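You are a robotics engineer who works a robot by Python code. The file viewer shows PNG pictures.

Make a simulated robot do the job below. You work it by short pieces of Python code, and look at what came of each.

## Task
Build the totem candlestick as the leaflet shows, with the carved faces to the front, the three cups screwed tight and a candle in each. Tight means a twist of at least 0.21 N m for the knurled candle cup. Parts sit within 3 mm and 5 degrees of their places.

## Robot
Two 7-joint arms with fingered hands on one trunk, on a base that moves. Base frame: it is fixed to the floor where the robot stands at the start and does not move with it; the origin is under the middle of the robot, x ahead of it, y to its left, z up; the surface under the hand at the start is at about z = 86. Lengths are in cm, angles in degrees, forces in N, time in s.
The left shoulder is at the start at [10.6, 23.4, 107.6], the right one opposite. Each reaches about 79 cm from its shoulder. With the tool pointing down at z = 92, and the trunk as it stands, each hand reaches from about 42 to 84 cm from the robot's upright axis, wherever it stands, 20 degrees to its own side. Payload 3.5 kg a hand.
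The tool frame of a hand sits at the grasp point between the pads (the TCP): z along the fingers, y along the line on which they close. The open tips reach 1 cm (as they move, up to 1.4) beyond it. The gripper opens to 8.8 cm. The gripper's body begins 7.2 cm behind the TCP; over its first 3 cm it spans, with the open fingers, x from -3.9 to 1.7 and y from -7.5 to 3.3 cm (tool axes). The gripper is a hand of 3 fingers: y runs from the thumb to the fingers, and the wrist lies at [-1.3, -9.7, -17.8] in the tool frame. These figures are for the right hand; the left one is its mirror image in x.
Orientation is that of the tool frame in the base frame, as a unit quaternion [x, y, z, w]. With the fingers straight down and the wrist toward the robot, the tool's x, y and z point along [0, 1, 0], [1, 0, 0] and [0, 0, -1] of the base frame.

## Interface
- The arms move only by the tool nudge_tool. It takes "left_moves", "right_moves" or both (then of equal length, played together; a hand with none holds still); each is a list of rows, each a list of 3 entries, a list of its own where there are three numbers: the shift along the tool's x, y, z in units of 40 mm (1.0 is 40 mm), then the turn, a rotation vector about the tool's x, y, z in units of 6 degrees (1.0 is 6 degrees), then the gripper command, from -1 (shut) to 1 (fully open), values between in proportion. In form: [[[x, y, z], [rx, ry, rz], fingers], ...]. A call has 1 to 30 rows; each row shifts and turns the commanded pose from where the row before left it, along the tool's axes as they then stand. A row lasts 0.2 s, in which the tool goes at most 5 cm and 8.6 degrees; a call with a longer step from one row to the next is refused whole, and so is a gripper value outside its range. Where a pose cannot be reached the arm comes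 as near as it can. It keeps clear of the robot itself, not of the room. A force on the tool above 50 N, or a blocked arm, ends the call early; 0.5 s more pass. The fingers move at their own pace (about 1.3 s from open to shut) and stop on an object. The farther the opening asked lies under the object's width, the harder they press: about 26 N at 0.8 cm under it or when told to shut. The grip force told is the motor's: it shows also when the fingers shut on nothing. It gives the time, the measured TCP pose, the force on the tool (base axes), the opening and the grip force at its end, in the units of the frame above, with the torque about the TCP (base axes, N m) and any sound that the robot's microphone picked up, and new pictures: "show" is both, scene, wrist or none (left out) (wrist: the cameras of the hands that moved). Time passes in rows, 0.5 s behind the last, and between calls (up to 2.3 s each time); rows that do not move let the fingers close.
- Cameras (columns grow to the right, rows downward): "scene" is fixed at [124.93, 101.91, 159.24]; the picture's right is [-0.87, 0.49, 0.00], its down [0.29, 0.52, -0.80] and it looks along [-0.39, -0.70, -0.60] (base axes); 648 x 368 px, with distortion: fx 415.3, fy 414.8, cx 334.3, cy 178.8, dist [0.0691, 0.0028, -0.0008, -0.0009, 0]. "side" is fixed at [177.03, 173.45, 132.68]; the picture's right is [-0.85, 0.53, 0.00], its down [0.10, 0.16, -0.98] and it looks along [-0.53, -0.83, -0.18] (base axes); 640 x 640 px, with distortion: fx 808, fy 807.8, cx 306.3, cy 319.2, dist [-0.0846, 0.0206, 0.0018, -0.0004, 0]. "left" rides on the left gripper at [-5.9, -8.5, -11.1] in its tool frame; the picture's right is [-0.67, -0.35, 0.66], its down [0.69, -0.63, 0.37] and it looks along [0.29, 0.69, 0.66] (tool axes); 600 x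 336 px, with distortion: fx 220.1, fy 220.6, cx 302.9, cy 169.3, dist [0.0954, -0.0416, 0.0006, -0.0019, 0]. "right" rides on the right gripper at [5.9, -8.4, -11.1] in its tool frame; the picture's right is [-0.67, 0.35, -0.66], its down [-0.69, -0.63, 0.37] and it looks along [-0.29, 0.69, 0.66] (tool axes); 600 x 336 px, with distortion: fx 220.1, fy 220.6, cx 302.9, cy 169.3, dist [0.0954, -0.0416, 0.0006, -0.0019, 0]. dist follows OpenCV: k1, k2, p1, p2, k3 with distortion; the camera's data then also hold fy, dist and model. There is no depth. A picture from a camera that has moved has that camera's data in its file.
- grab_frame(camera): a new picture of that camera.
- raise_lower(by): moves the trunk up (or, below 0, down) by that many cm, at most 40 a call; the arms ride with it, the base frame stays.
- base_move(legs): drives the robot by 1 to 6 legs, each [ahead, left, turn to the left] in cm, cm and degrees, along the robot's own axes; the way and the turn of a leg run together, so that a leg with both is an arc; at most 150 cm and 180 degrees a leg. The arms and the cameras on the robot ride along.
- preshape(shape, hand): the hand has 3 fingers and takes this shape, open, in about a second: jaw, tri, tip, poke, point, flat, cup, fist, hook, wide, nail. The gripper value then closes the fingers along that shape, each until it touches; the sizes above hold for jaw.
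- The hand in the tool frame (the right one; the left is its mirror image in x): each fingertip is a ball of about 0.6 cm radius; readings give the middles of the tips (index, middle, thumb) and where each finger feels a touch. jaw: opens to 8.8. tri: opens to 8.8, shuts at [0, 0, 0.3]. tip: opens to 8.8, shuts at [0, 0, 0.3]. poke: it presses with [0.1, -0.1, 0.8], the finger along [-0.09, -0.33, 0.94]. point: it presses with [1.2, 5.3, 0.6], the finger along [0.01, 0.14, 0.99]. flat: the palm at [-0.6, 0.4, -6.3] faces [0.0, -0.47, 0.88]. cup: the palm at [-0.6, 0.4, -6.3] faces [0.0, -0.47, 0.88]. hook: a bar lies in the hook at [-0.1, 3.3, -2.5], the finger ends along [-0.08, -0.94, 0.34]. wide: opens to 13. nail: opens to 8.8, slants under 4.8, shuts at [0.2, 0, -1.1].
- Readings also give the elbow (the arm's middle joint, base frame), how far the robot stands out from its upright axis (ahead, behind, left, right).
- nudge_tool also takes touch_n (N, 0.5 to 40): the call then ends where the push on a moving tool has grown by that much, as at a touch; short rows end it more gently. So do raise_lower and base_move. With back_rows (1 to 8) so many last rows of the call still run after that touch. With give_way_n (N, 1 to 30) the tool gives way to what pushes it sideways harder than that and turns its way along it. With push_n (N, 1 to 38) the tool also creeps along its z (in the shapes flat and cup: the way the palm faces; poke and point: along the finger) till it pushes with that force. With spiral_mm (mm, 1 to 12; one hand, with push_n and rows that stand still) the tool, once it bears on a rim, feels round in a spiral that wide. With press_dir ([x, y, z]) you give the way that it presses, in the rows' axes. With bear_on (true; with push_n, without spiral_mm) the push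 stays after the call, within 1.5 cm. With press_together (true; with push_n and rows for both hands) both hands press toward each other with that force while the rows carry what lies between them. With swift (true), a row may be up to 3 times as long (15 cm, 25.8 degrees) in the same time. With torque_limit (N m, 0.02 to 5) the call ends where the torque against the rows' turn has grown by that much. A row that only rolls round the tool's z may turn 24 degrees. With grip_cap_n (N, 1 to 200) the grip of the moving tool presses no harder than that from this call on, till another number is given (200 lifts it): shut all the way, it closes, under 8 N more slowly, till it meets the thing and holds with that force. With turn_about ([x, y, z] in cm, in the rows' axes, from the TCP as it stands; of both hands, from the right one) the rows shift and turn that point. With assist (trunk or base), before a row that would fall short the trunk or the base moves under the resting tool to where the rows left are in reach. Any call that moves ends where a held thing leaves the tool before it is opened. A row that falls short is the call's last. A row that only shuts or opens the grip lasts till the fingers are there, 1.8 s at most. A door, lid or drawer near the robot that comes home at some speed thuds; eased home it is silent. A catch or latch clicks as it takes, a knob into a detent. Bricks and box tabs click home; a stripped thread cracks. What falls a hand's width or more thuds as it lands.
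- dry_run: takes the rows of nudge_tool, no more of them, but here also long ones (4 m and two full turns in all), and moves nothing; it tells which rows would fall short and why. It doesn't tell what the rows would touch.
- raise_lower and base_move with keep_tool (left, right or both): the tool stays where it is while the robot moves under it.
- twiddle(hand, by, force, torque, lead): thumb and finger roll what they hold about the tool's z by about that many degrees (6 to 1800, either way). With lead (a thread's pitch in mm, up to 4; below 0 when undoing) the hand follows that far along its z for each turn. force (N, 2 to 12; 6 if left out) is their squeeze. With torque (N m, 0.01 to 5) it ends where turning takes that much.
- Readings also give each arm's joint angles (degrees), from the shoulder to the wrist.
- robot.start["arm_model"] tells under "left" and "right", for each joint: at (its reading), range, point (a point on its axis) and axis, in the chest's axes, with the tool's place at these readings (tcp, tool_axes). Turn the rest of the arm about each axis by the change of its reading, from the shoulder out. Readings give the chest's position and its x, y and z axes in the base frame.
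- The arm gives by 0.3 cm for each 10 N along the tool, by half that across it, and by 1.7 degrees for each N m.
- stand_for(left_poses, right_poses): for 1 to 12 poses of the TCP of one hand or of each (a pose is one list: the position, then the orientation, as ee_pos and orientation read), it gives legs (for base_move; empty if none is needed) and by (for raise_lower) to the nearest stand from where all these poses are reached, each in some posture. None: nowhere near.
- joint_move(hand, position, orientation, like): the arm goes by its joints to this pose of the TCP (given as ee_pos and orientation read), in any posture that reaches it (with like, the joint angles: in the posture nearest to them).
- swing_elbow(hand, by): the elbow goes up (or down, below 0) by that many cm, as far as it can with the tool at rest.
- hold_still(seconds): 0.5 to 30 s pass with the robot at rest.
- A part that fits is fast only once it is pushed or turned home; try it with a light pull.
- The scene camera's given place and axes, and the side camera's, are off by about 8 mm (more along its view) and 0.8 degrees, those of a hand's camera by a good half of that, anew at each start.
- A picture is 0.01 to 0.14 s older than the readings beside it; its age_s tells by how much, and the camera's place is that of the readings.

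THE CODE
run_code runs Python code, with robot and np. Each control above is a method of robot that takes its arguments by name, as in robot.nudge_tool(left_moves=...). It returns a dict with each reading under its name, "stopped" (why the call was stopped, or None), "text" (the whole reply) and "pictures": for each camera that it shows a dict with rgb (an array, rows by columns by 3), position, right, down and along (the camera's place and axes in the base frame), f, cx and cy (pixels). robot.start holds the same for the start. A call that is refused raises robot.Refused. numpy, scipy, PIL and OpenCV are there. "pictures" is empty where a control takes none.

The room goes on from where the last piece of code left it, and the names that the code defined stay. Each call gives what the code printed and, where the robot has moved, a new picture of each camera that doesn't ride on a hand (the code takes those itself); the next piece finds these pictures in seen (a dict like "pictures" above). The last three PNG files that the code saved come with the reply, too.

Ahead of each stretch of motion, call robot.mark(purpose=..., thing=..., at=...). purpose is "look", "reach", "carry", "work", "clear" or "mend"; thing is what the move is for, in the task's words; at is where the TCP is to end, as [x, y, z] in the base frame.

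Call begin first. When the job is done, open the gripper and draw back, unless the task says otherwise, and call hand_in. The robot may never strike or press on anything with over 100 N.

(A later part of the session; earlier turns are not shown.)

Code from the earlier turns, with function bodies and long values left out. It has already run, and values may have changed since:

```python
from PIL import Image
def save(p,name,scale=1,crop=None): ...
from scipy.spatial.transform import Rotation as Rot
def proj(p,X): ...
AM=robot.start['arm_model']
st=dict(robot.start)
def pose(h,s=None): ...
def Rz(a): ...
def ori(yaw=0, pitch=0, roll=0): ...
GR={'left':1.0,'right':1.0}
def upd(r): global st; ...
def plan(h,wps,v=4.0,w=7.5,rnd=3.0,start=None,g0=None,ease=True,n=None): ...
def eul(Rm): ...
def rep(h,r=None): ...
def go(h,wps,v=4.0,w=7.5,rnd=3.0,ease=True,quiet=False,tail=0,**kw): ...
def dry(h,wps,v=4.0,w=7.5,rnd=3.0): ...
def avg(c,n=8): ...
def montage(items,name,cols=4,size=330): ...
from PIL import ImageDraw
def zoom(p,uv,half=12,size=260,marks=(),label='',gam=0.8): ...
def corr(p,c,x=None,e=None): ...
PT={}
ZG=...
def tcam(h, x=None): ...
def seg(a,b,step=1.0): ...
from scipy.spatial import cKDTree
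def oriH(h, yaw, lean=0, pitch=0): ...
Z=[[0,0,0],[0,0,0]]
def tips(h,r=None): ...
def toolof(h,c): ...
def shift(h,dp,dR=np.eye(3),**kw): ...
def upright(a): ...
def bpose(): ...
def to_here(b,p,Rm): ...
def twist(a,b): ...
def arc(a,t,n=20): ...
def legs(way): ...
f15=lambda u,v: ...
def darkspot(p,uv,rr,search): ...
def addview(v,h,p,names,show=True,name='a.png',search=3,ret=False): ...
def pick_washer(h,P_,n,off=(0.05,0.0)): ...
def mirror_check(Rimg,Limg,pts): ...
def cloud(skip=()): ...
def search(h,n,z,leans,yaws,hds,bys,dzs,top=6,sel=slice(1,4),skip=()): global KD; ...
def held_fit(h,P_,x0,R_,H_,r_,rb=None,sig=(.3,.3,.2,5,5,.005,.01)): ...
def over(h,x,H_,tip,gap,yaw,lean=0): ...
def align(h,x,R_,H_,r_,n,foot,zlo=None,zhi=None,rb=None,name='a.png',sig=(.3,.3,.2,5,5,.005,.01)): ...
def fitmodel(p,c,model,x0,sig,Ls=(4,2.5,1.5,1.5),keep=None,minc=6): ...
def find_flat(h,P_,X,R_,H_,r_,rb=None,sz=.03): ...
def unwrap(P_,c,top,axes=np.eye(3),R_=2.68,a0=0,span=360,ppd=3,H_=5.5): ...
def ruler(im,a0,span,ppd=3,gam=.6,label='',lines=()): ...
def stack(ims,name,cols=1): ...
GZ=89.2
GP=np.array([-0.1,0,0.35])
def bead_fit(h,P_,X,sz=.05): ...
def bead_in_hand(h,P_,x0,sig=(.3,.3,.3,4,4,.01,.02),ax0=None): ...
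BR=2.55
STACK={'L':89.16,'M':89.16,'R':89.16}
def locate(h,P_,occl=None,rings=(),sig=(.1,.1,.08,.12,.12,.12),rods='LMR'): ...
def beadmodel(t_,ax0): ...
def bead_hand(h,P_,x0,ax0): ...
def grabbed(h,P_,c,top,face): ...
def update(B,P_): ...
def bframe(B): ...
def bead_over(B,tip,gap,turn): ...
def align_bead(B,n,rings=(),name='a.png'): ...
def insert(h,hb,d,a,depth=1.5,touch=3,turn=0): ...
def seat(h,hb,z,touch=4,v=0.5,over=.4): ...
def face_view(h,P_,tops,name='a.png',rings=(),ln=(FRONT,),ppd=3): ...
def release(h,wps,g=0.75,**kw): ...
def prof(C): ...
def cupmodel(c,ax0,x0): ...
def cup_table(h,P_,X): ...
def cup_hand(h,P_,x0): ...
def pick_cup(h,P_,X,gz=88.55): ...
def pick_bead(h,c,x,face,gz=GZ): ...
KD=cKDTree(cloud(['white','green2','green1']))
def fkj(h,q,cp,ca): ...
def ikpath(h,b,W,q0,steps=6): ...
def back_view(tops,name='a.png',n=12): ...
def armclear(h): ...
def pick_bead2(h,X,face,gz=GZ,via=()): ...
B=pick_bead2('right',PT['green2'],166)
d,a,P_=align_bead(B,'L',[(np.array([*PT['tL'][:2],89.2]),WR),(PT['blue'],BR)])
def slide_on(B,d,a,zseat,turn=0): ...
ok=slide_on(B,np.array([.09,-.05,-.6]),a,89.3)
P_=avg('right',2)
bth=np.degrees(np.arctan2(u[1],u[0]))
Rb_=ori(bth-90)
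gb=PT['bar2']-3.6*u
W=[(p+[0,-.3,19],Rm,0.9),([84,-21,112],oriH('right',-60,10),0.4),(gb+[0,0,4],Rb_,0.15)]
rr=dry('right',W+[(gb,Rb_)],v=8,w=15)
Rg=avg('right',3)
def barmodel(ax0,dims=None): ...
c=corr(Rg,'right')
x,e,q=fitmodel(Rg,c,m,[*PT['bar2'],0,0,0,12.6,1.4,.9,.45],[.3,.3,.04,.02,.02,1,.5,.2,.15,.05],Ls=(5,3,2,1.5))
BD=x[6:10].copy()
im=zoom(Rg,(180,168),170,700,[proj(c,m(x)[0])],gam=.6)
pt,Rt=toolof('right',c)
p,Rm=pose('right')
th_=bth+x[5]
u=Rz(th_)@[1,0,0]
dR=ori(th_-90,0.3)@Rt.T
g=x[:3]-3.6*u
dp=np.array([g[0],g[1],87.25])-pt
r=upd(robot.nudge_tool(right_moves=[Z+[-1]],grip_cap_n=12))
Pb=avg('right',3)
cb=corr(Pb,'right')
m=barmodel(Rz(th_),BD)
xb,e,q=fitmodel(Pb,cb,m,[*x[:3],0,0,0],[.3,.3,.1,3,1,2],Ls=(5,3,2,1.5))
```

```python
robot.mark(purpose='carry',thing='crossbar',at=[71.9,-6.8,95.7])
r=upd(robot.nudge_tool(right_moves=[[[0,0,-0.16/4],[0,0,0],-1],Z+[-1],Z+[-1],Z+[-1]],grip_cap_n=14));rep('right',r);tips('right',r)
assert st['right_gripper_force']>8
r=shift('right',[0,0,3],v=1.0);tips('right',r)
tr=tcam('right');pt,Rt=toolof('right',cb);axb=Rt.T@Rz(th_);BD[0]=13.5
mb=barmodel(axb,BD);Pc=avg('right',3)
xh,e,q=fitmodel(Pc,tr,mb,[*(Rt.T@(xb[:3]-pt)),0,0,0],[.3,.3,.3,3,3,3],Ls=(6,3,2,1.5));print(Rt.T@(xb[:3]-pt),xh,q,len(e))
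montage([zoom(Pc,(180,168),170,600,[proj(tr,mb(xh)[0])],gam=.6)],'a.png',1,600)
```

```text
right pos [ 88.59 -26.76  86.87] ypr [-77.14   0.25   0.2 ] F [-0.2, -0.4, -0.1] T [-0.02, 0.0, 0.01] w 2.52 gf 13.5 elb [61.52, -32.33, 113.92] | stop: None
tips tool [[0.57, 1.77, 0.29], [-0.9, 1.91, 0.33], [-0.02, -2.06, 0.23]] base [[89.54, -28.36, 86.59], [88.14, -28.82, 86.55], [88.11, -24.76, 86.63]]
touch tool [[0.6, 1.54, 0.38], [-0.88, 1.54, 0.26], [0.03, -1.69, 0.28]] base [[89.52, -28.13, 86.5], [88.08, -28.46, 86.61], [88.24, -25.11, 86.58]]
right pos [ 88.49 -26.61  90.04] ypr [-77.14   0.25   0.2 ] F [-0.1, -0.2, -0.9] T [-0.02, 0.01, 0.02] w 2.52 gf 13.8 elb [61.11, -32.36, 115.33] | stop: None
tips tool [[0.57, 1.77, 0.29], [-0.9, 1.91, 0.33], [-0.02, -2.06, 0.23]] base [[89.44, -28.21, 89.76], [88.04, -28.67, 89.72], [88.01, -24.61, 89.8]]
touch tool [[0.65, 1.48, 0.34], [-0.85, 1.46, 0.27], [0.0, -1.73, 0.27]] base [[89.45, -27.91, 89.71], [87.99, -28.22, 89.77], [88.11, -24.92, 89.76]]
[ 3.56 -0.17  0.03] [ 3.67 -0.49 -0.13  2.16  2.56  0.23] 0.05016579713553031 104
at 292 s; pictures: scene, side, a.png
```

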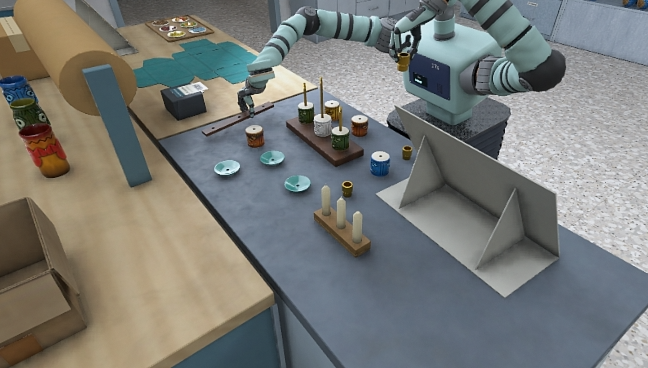

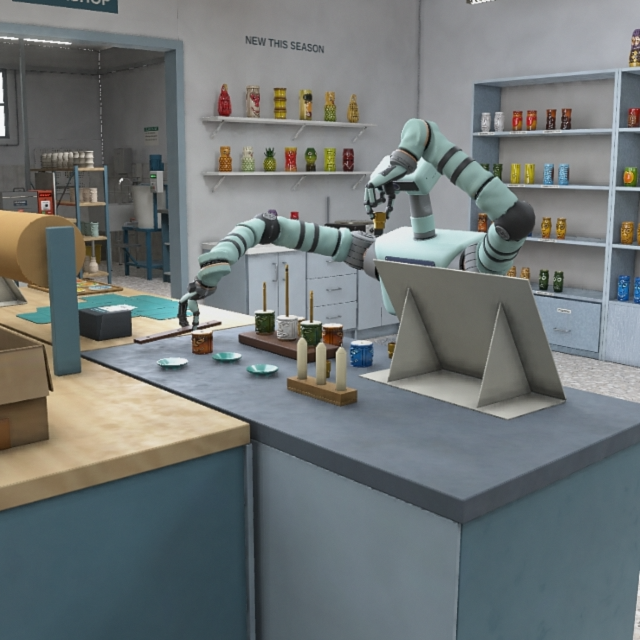

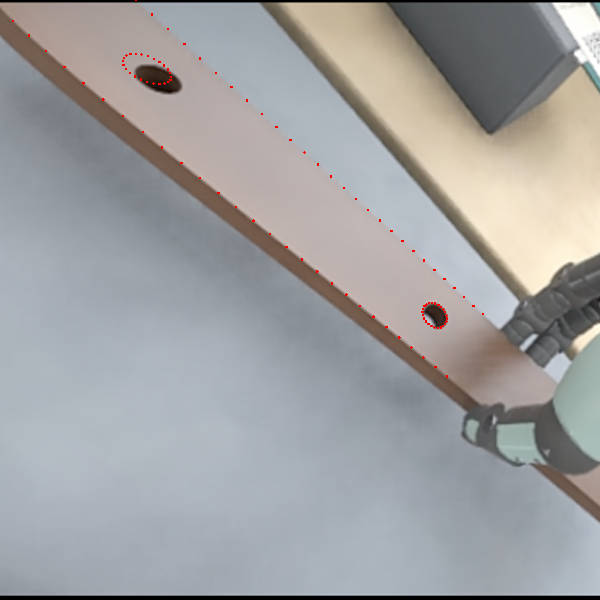

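```python
def bar_hand(P_,x0,tys=(0,)):
    best=None
    for ty in tys:
        x1=np.array(x0,float);x1[4]+=ty;x1[2]+=np.radians(ty)*3.6
        x,e,q=fitmodel(P_,tr,mb,x1,[.3,.3,.3,3,3,3],Ls=(5,3,2,1.5))
        if best is None or len(e)-100*q>best[0]: best=(len(e)-100*q,x,e,q)
    print('bar',best[1],round(best[3],2),len(best[2]));return best[1],best[2]
xh,e=bar_hand(Pc,[3.56,-.17,-.1,0,0,0],(1,3,5,7))
def barframe(x): 
    A=axb@Rot.from_rotvec(np.radians(x[3:6])).as_matrix();return x[:3]-1.0*A[:,2],A
RY=np.degrees(np.arctan2(*(PT['tL']-PT['tR'])[[1,0]]));print(RY)
hb,A=barframe(xh);Rn=Rz(RY)@A.T;tg=PT['tM']+[0,0,.9]-Rn@hb;print(tg,eul(Rn))
p,Rm=pose('right')
W=[([p[0]+1,p[1],108],Rm),([82,-17,114],Rot.from_matrix(Rn).as_matrix()@np.eye(3) if False else Rz(-25)@Rn),(tg+[0,0,3],Rn),(tg,Rn)]
for o in ikpath('right',(*bpose(),0),W+[(tg-[0,0,14.5],Rn)],st['right_joint angles']): print(*o)
rows,seq=plan('right',W,v=3,w=6,rnd=[6,5,1.5])
bp=np.array([[s,y,z] for s in np.linspace(-13.5,13.5,19) for y in(-1.6,1.6) for z in (0,1)])
print('bar clearance',[round(KD.query((bp@A.T+hb)@R_.T+p_)[0].min(),1) for p_,R_ in seq])
rr=dry('right',W+[(tg-[0,0,14.5],Rn)],v=8,w=15)
montage([zoom(Pc,(180,168),170,500,[proj(tr,mb(xh)[0])],gam=.6)],'a.png',1,500)
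```

```text
bar [ 3.61 -0.26  0.17 -0.14  2.93  0.03] 0.06 128
95.89024092318814
[ 72.14  -6.72 110.17] [5.67 0.3  3.03]
0.0 18.8 [ 59. -28. 123.] [ 131.   49. -117.   49. -129.  124. -123.]
0.0 21.9 [ 54. -37. 126.] [ 141.   69. -100.   89. -121.  101. -137.]
0.0 20.4 [ 53. -37. 127.] [ 141.   69.  -91.  107. -113.   94. -136.]
0.0 17.8 [ 54. -37. 126.] [ 138.   69.  -91.  112. -116.   92. -131.]
0.0 7.5 [ 57. -37. 120.] [ 123.   67.  -97.  124. -133.   81. -109.]
bar clearance [np.float64(8.3), np.float64(8.5), np.float64(9.5), np.float64(11.2), np.float64(13.3), np.float64(15.0), np.float64(14.9), np.float64(15.5), np.float64(15.8), np.float64(15.8), np.float64(15.6), np.float64(15.1), np.float64(14.6), np.float64(14.1), np.float64(13.5), np.float64(13.0), np.float64(12.0), np.float64(9.2), np.float64(6.6), np.float64(4.7), np.float64(4.0), np.float64(2.8), np.float64(1.8)]
12 every row is in reach
right fingertips at the last pose, as now bent (base frame): [[74.0, -6.1, 95.5], [74.2, -7.5, 95.4], [70.1, -7.0, 95.5]]
at 292 s; pictures: scene, side, a.png
```

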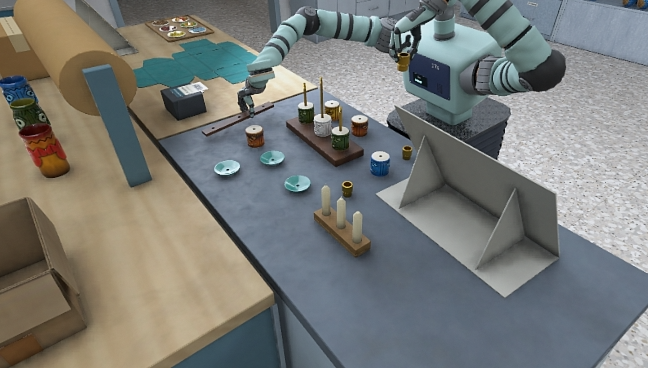

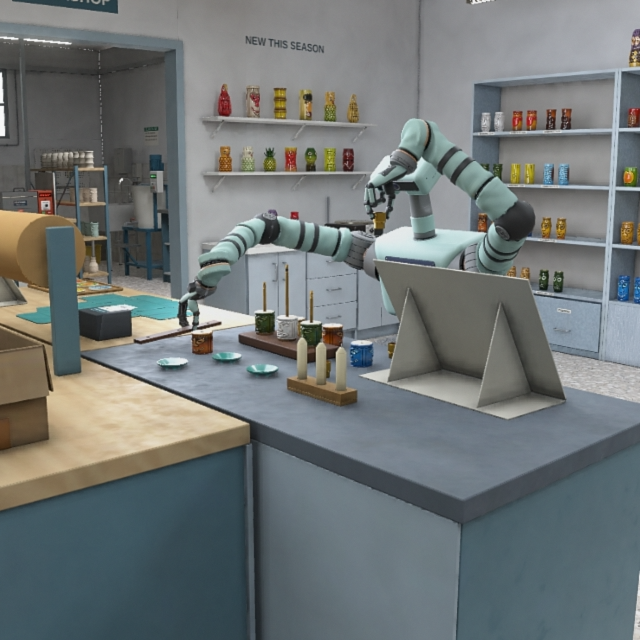

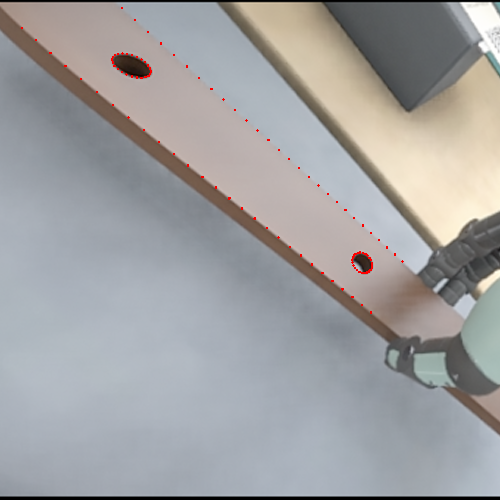

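```python
r=go('right',W,v=3,w=6,rnd=[6,5,1.5])
def align_bar():
    global xh
    P_=avg('right',3);xh,e2=bar_hand(P_,xh,(0,1.5));hb,A=barframe(xh);pt,Rt=toolof('right',corr(P_,'right'));Wb=pt+Rt@hb;Aw=Rt@A
    occ=np.array([[s,y,z] for s in (-13.6,13.6) for y in(-1.7,1.7) for z in (0,1)])@Aw.T+Wb
    c,tf,e,x=locate('right',P_,occ,[(np.array([*PT['t'+n][:2],94.75]),BR) for n in 'LM']+[(PT['blue'],BR)])
    dm=tf(PT['tM'])-Wb;dl=tf(PT['tL'])-(Wb+10.04*Aw[:,0]);ry=tf(PT['tL'])-tf(PT['tR']);dy=np.degrees(np.arctan2(ry[1],ry[0])-np.arctan2(Aw[1,0],Aw[0,0]))
    print('mid',dm,'left',dl,'dyaw',round(dy,2),'axis',Aw[:,2],'map',PT['tM']-Wb)
    im=Image.fromarray((255*(np.clip(P_['rgb'],0,255)/255)**.7).astype(np.uint8)).resize((900,504),Image.LANCZOS);dr=ImageDraw.Draw(im)
    for u in np.r_[e,e2]*1.5+.25: dr.ellipse([u[0]-.8,u[1]-.8,u[0]+.8,u[1]+.8],fill=(255,0,0))
    S3=corr(avg('scene',8),'scene');Wm=PT['tM']-dm;hs=[Wm+s*Aw[:,0]+Aw[:,2] for s in(-10,0,10)]
    z=zoom(S3,proj(S3,Wm-[0,0,1])[0],36,504,[proj(S3,k) for k in hs]+[proj(S3,seg(PT['t'+n]-[0,0,.01],PT['t'+n]-[0,0,4])) for n in 'LMR'])
    Image.fromarray(np.concatenate([np.array(im)[:,:680],z],1)).save('a.png')
    return hb,dm,dl,dy,Aw[:,2]
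hb,dm,dl,dy,a=align_bar()
```

```text
right pos [ 72.17  -6.82 110.02] ypr [5.67 0.3  2.74] F [-0.2, 0.4, -1.6] T [-0.01, 0.01, 0.02] w 2.55 gf 14.0 elb [53.39, -37.34, 126.07] | stop: None
bar [ 3.61 -0.27  0.28  0.33  4.73  0.02] 0.05 130
locate [-0.03 -0.12  0.02  0.06 -0.19  0.2 ] q 0.29 87 / 134
mid [-0.24  0.06 -0.82] left [-0.25  0.08 -5.94] dyaw 0.16 axis [0.   0.04 1.  ] map [-0.21  0.18 -0.84]
at 297 s; pictures: scene, side, a.png
```

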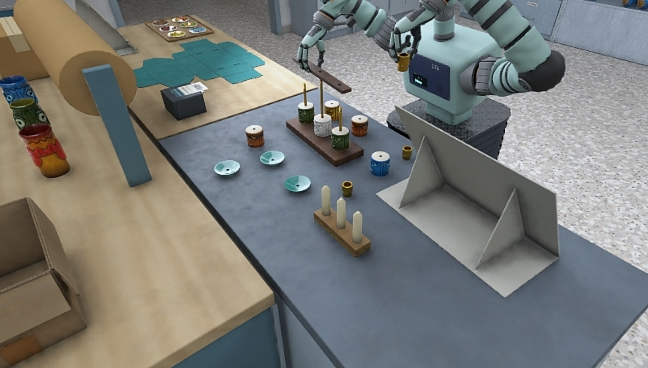

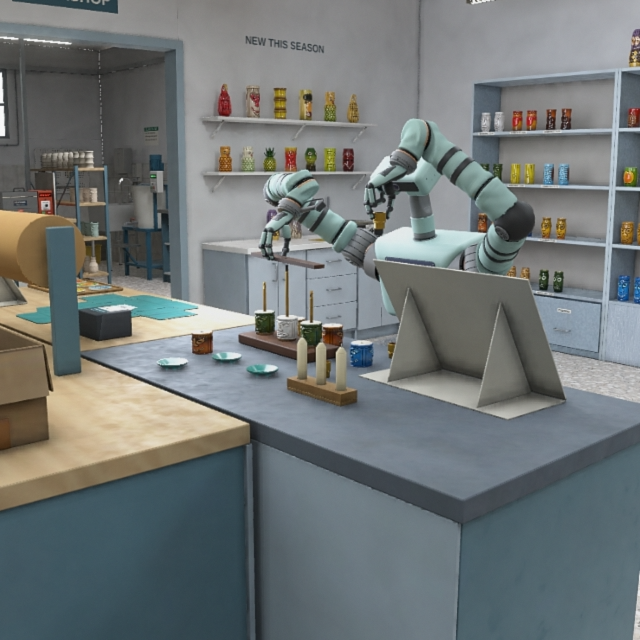

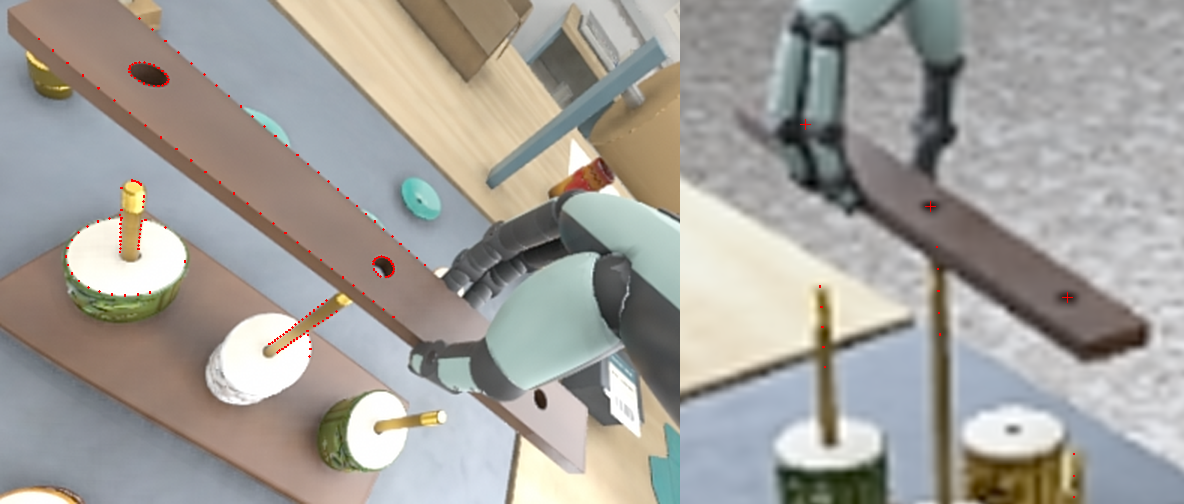

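```python
r=insert('right',hb,np.array([-.23,.10,-.82]),a+[0,.006,0],depth=4.7,turn=0.12)
hb,dm,dl,dy,a=align_bar()
```

```text
right pos [ 72.13  -6.65 104.61] ypr [5.72 0.85 5.56] F [0.5, 0.6, -1.0] T [-0.05, 0.02, -0.01] w 2.44 gf 14.4 elb [54.45, -38.33, 123.79] | stop: None
bar [ 3.53 -0.22  0.41  0.4   7.43 -1.18] 0.05 128
locate [-0.08  0.02 -0.08  0.02 -0.27  0.01] q 0.26 75 / 103
mid [-0.05  0.    4.77] left [-0.23  0.   -0.36] dyaw 1.14 axis [-0.    0.04  1.  ] map [ 0.04 -0.01  4.86]
at 300 s; pictures: scene, side, a.png
```

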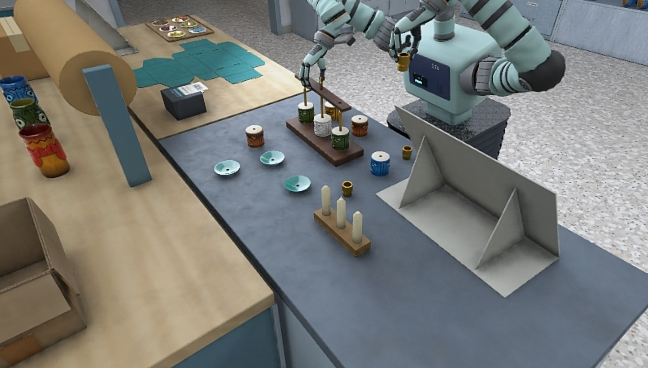

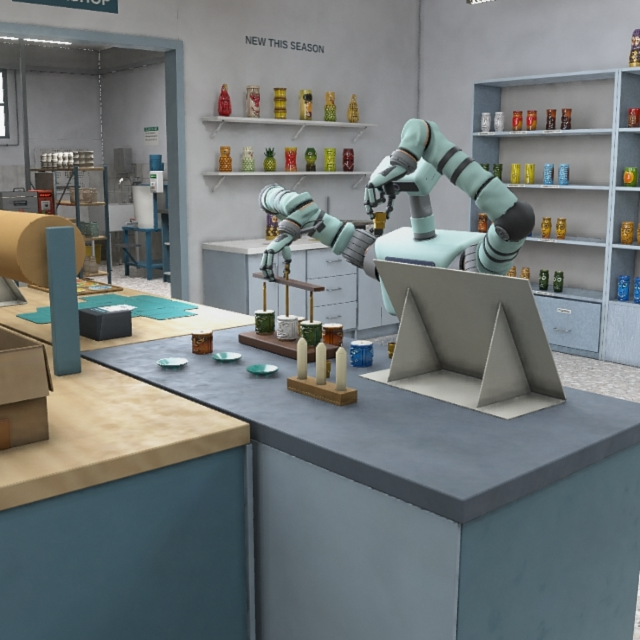

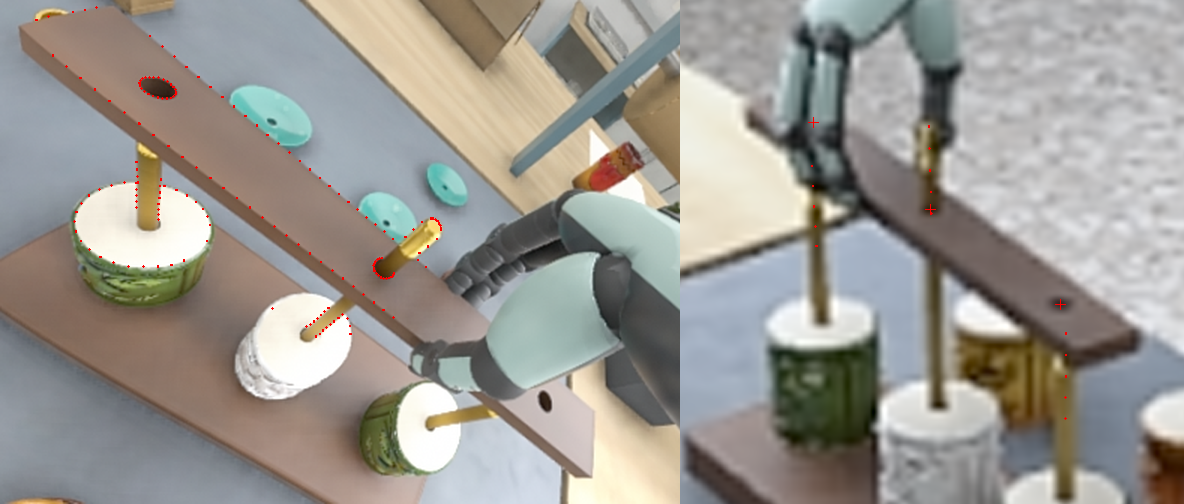

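```python
r=insert('right',hb,np.array([-.02,0,-.6]),a+[0,.005,0],depth=1.6,turn=1.0)
if not r['stopped']:
    p,Rm=pose('right');dz=94.85-(p+Rm@hb)[2]
    r=go('right',[(p+[0,0,dz+1.2],Rm)],v=1.2,touch_n=6)
    if not r['stopped']: r=seat('right',hb,94.85)
p,Rm=pose('right');print('bottom',p+Rm@hb)
P_=avg('right',2);xh,e2=bar_hand(P_,xh,(0,-1.5));save(P_,'r.png',1.2)
```

```text
right pos [ 72.21  -6.76 102.32] ypr [6.62 0.61 7.77] F [-1.1, -0.4, 0.1] T [-0.04, 0.01, -0.05] w 2.51 gf 13.9 elb [54.99, -39.15, 122.25] | stop: None
right pos [72.05 -6.79 96.98] ypr [6.78 0.7  7.68] F [0.1, -0.4, -0.1] T [-0.05, 0.06, -0.03] w 2.52 gf 14.4 elb [56.08, -39.3, 120.27] | stop: None
right pos [72.14 -6.79 95.92] ypr [6.79 0.62 7.76] F [1.4, 0.1, 0.6] T [-0.03, 0.03, -0.01] w 2.53 gf 13.9 elb [56.38, -38.92, 119.91] | stop: stopped in row 5 (right hand): the force on the tool changed by as much as was asked; the commanded pose now lies on the row's line, as far along as the tool got
bottom [71.5  -3.29 94.99]
bar [ 3.59 -0.2   0.4   0.69  7.7  -1.14] 0.06 122
at 306 s; pictures: scene, side, r.png
```

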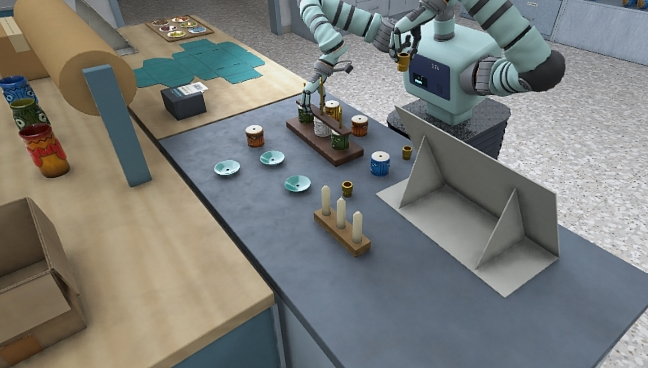

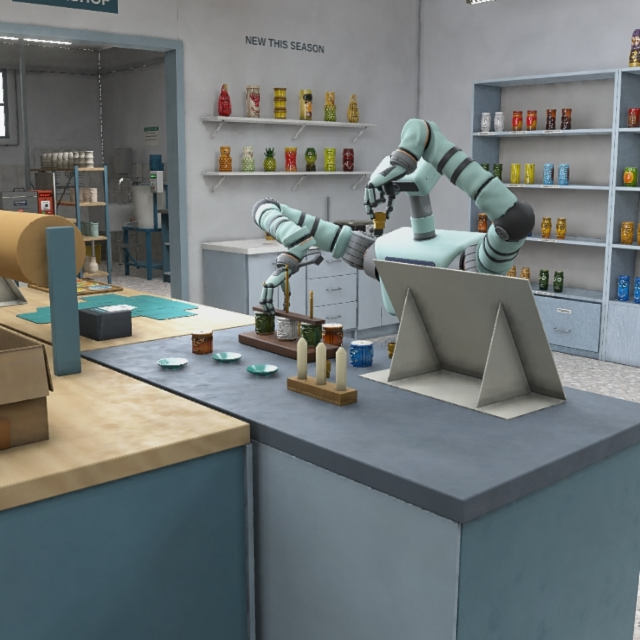

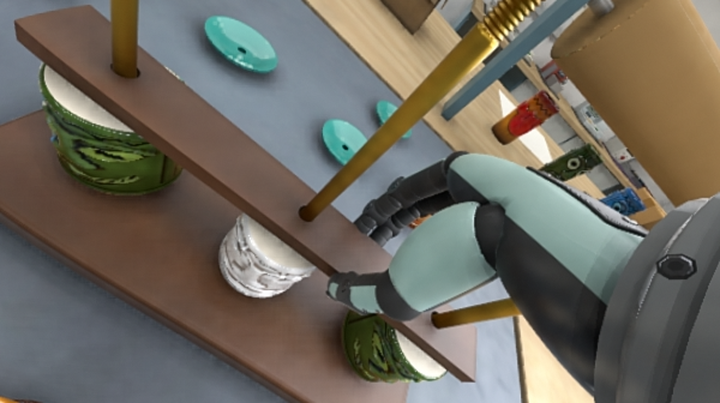

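```python
import inspect, time
Sc=avg('scene',4);Sd=avg('side',4);Pr=avg('right',2)
save(Sc,'a.png',2);save(Sd,'b.png',3,(150,200,550,480));save(Pr,'c.png',1.5)
rep('left');rep('right');print(bpose(),st['right_joint angles'],st['left_joint angles'],st['chest position'])
print({k:PT[k] for k in ['brown1','brown2','blue','yellow','d1','d2','d3','cup1','cup2','c1','c2','c3']})
print(AM['right']['range'])
print(list(st.keys()))
```

```text
left pos [ 63.56  24.78 122.  ] ypr [-9.82 -0.18  0.15] F [0.0, -0.4, -0.2] T [-0.01, 0.02, 0.01] w 2.3 gf 11.7 elb [40.82, 45.33, 121.58] | stop: None
right pos [72.14 -6.79 95.92] ypr [6.79 0.62 7.76] F [1.4, 0.1, 0.6] T [-0.03, 0.03, -0.01] w 2.53 gf 13.9 elb [56.38, -38.92, 119.91] | stop: None
[19.29 -2.06  8.1 ] [118.6, 70.7, -92.9, 125.6, -133.9, 76.6, -108.4] [119.1, 76.9, -47.2, 100.4, 142.8, -124.9, 82.7] [23.99, -1.54, 106.97]
{'brown1': array([58.25, -1.67, 91.45]), 'brown2': array([ 91.31, -12.71,  91.45]), 'blue': array([64.73, 20.24, 91.44]), 'yellow': array([ 61.11, -15.8 ,  91.45]), 'd1': array([104.09,  -2.25,  86.49]), 'd2': array([90.39, -0.54, 86.48]), 'd3': array([89.12, 14.98, 86.49]), 'cup1': array([53.48, 18.52, 89.69]), 'cup2': array([78.59, 24.94, 89.57]), 'c1': array([88.49, 31.29, 97.47]), 'c2': array([87.27, 36.67, 97.21]), 'c3': array([86.51, 42.89, 97.33])}
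[[-66.0, 170.0], [-23.0, 147.0], [-147.0, 147.0], [2.0, 144.0], [-164.0, 164.0], [-164.0, 164.0], [-172.0, 172.0]]
['stopped', 'text', 'clock', 'left_ee_pos', 'left_orientation', 'left_wrist_force', 'left_wrist_torque', 'left_gripper_width', 'left_gripper_force', 'left_shape', 'left_fingertips', 'left_joint angles', 'left_elbow', 'right_ee_pos', 'right_orientation', 'right_wrist_force', 'right_wrist_torque', 'right_gripper_width', 'right_gripper_force', 'right_shape', 'right_fingertips', 'right_joint angles', 'right_elbow', 'trunk travel left (down, up)', 'robot x, y, heading', 'stands out', 'chest position', 'chest axes', 'pictures', 'arm_model', "left joints allow a turn about the tool's z of", "right joints allow a turn about the tool's z of", 'stopped in row 12 (right hand)', 'right_touch', 'stopped in row 4 (right hand)', 'left_mean force', 'right_mean force', 'stopped in row 5 (right hand)', 'heard', 'stopped in row 6 (right hand)', 'cut short', 'left_touch', 'stopped in row 7 (left hand)', 'stopped in row 7 (right hand)', 'stopped in row 27 (right hand)']
at 306 s; pictures: a.png, b.png, c.png
```

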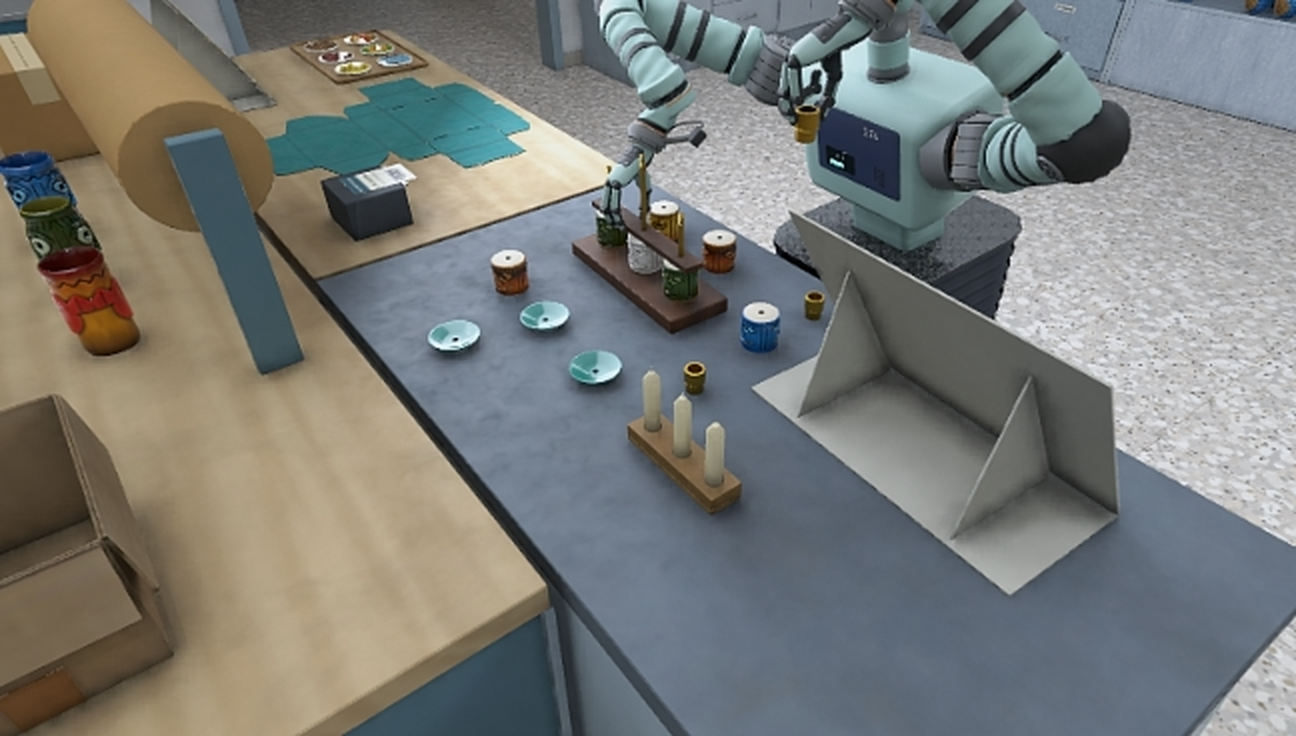

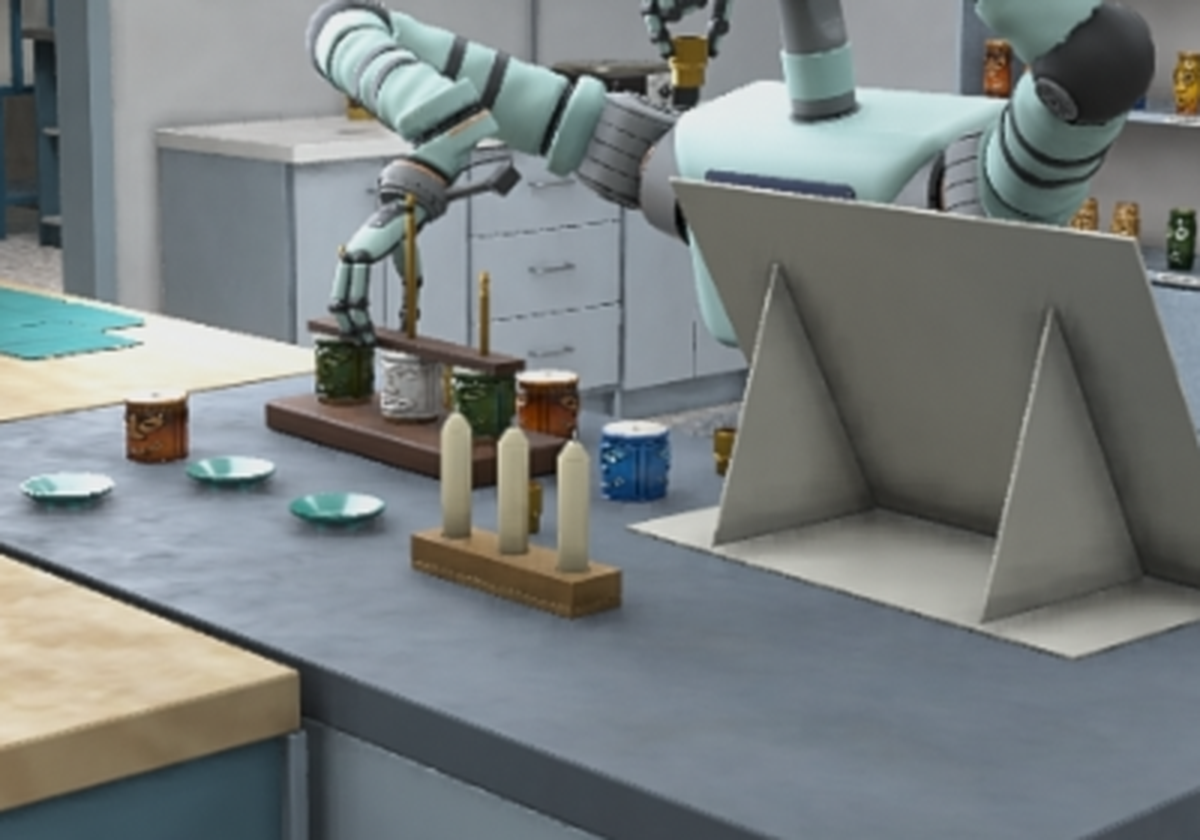

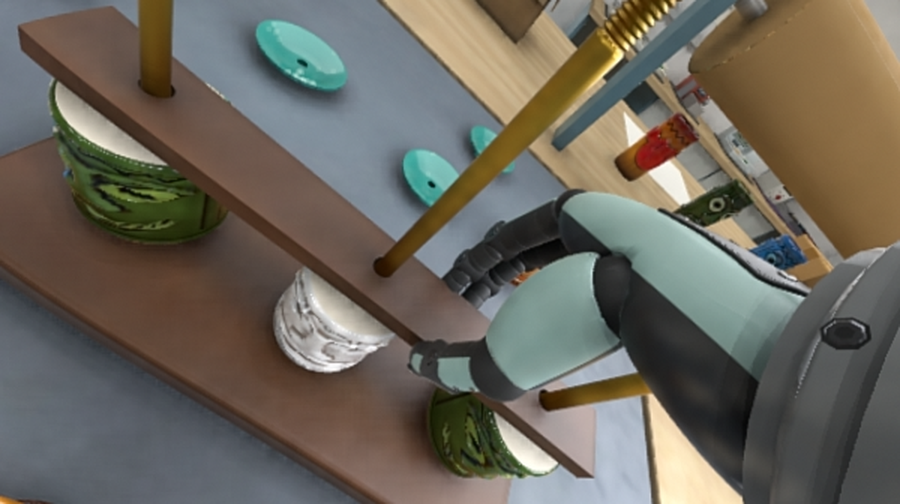

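```python
h='right';p,Rm=pose(h)
Rw=oriH(h,-8,30);X=PT['brown2'];tg=np.array([X[0],X[1],GZ])-Rw@GP
W1=[(p+[0,0,13],Rm,0.3),(np.array([84,-12,108.]),oriH(h,-4,24),0.8),(tg+[0,0,8],Rw,1)]
dry(h,W1+[(tg,Rw,1)],rnd=4)
KD=cKDTree(np.r_[cloud(['white','green1','green2','brown2'])])
Rp=Rz(-12)@Rw
o=ikpath(h,(*bpose(),0),[(w[0],w[1]) for w in W1]+[(tg,Rw),(tg+[0,0,16],Rw),(PT['tR']+[0,0,4],Rp),(np.array([*PT['tR'][:2],99]),Rp)],st['right_joint angles'])
for a in o: print(a)
print(GP,GZ,ZG)
```

```text
13 every row is in reach
right fingertips at the last pose, as now bent (base frame): [[93.1, -12.4, 89.5], [93.1, -13.6, 88.8], [89.2, -12.3, 89.4]]
(np.float64(0.0), np.float64(17.0), array([ 54., -39., 124.]), array([ 133.,   72.,  -88.,  115., -116.,   87., -127.]))
(np.float64(0.0), np.float64(17.3), array([ 55., -41., 120.]), array([ 120.,   76.,  -85.,   96., -110.,   70., -127.]))
(np.float64(0.0), np.float64(10.1), array([ 58., -40., 114.]), array([ 104.,   69.,  -85.,   85., -111.,   50., -119.]))
(np.float64(0.0), np.float64(6.7), array([ 59., -40., 110.]), array([  96.,   67.,  -86.,   86., -119.,   42., -110.]))
(np.float64(0.0), np.float64(16.0), array([ 58., -39., 117.]), array([ 113.,   69.,  -84.,   81., -106.,   60., -129.]))
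(np.float64(0.0), np.float64(18.7), array([ 50., -46., 120.]), array([ 125.,   89.,  -85.,  130., -127.,   82.,  -91.]))
(np.float64(0.0), np.float64(13.0), array([ 51., -46., 118.]), array([ 115.,   88.,  -90.,  136., -140.,   75.,  -78.]))
[-0.1   0.    0.35] 89.2 {'bead': ['blue', 'brown1', 'brown2', 'yellow', 'green1', 'green2', 'white'], 'wash': ['w1', 'w2', 'w3'], 'dish': ['d1', 'd2', 'd3'], 'bar': ['bar1', 'bar2', 'bar3'], 'base': ['bNL', 'bFL', 'bFR', 'bNR', 'sL', 'sM', 'sR'], 'tip': ['tL', 'tR']}
at 306 s; pictures: scene, side
```

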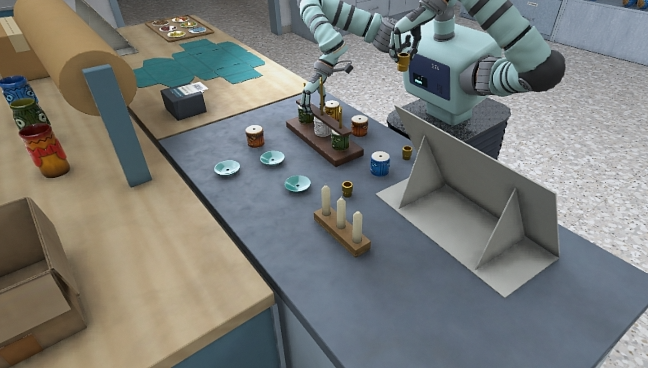

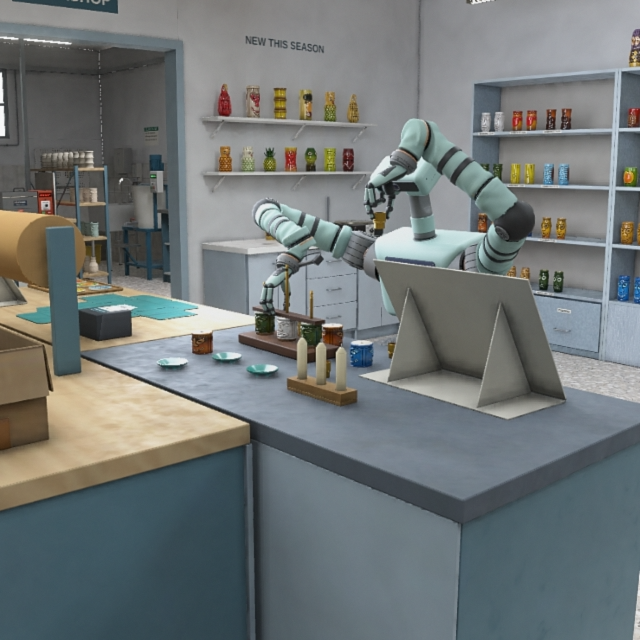

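```python
robot.mark(purpose='clear',thing='crossbar',at=(p+[0,0,13]).tolist())
r=release(h,[(p+[0,0,12],Rm,0.3)],g=0.1,v=3.5)
robot.mark(purpose='reach',thing='brown bead',at=tg.tolist())
r=go(h,[(np.array([84,-12,108.]),oriH(h,-4,24),0.8),(tg+[0,0,7],Rw,1)],rnd=5);armclear(h)
Pr=avg(h,3);c,x,e,q=bead_fit(h,Pr,PT['brown2']);print(x,q,len(e))
D3=corr(avg('side',10),'side');S3=corr(avg('scene',10),'scene')
mid=np.array([*PT['tM'][:2],95.])
u=(PT['tL']-PT['tR'])/20.1;v=np.array([u[1],-u[0],0])
def barbox(z0,z1,L=13.,w=1.2):
    out=[]
    for z in (z0,z1):
        out.append(seg(np.array([*mid[:2],z])+v*w-u*L,np.array([*mid[:2],z])+v*w+u*L,1.0))
    return out
montage([zoom(D3,proj(D3,mid)[0],42,600,gam=.8),zoom(D3,proj(D3,mid)[0],42,600,[proj(D3,b) for b in barbox(94.75,95.75)],gam=.8)],'a.png',2,600)
save(Pr,'b.png',1.5)
```

```text
right pos [ 71.96  -6.71 107.77] ypr [6.78 0.79 7.75] F [0.1, 0.2, 0.5] T [0.01, -0.01, -0.02] w 5.65 gf 0.1 elb [53.82, -39.03, 123.98] | stop: None
right pos [ 91.37 -12.9   96.61] ypr [-8.16  0.08 29.99] F [1.6, 0.5, -0.3] T [-0.01, 0.0, 0.02] w 8.49 gf 0.1 elb [58.08, -39.83, 113.71] | stop: None
arm clearance 9.7 at [ 80.39 -21.66 111.4 ] to [ 72.55 -13.14 102.8 ]
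[ 91.15 -12.7   91.44  -0.     0.    -0.03   0.01] 0.05839563880304789 93
at 311 s; pictures: scene, side, a.png, b.png
```

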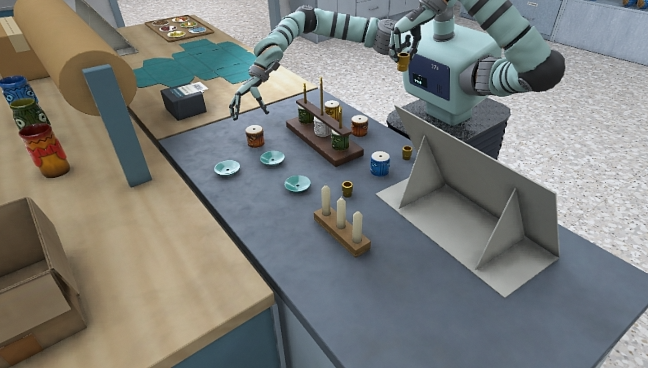

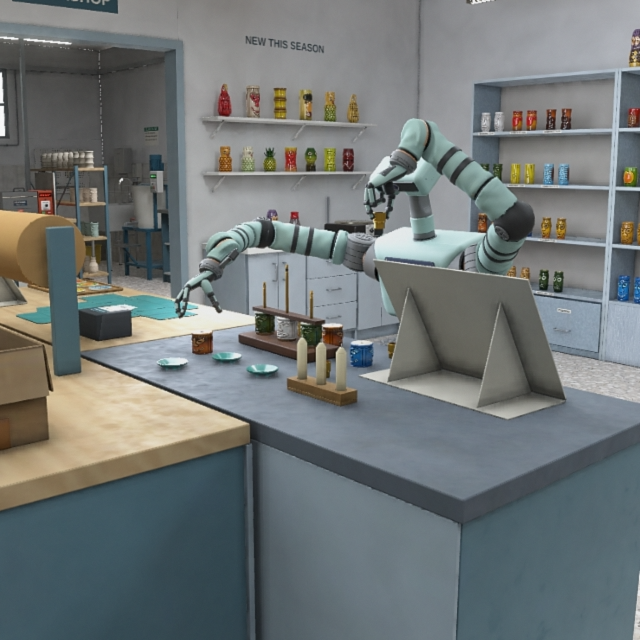

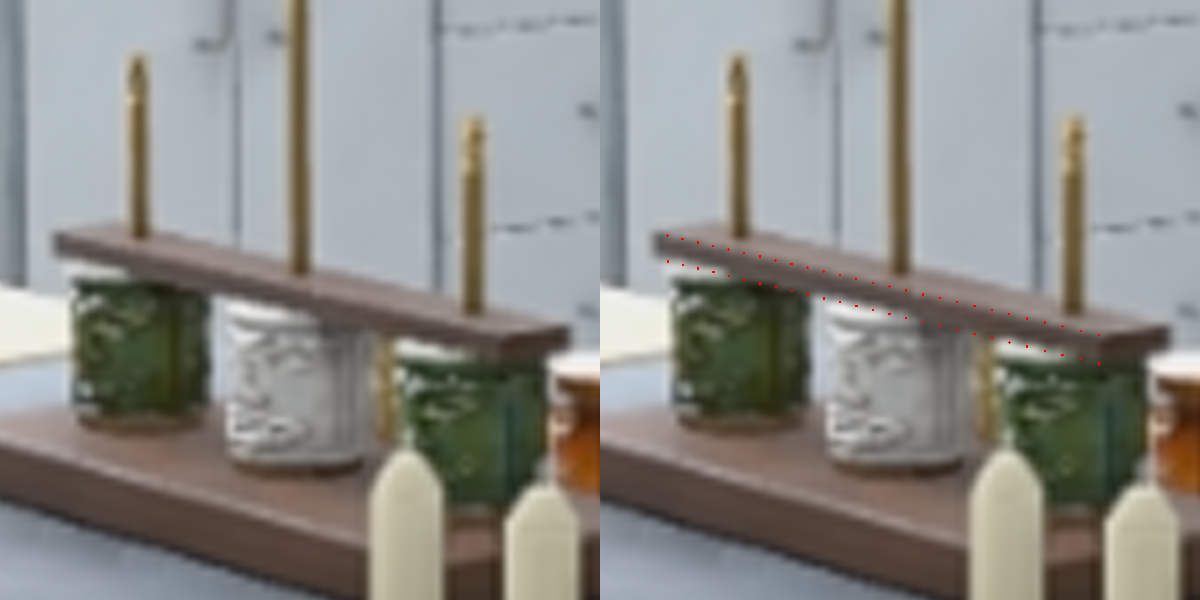

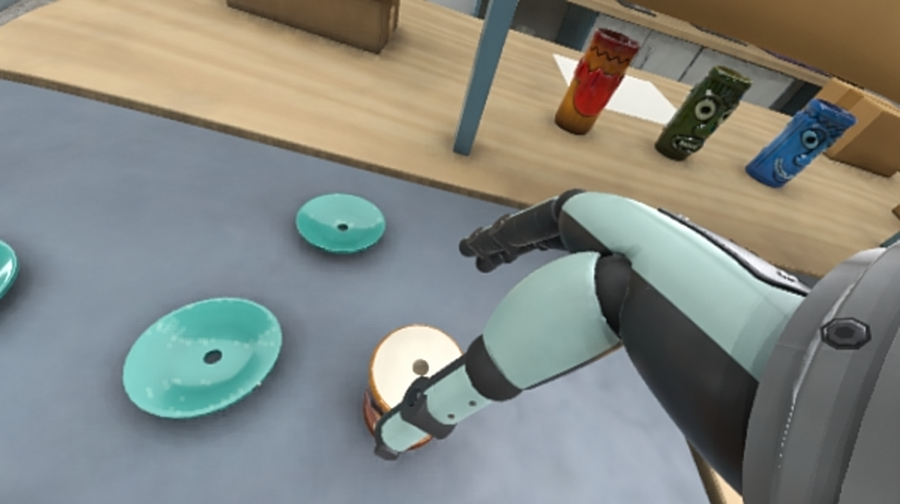

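```python
DISHV=[Pr]
STACK={'L':95.8,'M':95.8,'R':95.8}
B=pick_bead2(h,x[:3],198,via=[]);armclear(h)
Pd=avg(h,3);DISHV.append(Pd);save(Pd,'a.png',1.5)
```

```text
right pos [ 91.19 -12.77  89.64] ypr [-8.16  0.08 29.99] F [0.0, 0.0, 0.1] T [-0.01, -0.01, 0.02] w 8.49 gf 0.1 elb [58.68, -40.03, 110.69] | stop: None
centre by [-0.11 -0.06  0.09] 0.10288720886396867 103
right pos [ 91.22 -12.78  89.67] ypr [-8.11  0.18 29.94] F [0.6, -0.4, 0.0] T [-0.01, -0.04, -0.01] w 5.39 gf 15.3 elb [58.68, -40.03, 110.69] | stop: None
[[0.63, 2.93, -1.6], [-0.87, 2.79, 0.36], [0.03, -2.57, 0.17]]
[ 91.11 -12.68  91.41   0.    -0.    -0.07   0.  ] [ 91.37 -12.7   91.38   0.     0.    -0.05   0.  ] 0.0973707148492634
turned by -2.7 corr 0.75
on table [ 1.02  0.07 -1.68] fit [ 1.02  0.07 -1.68  0.43  0.36] 0.1323633855211139 99
arm clearance 6.6 at [ 80.14 -21.38 104.43] to [ 72.55 -13.14 102.8 ]
at 314 s; pictures: scene, side, b.png, a.png
```

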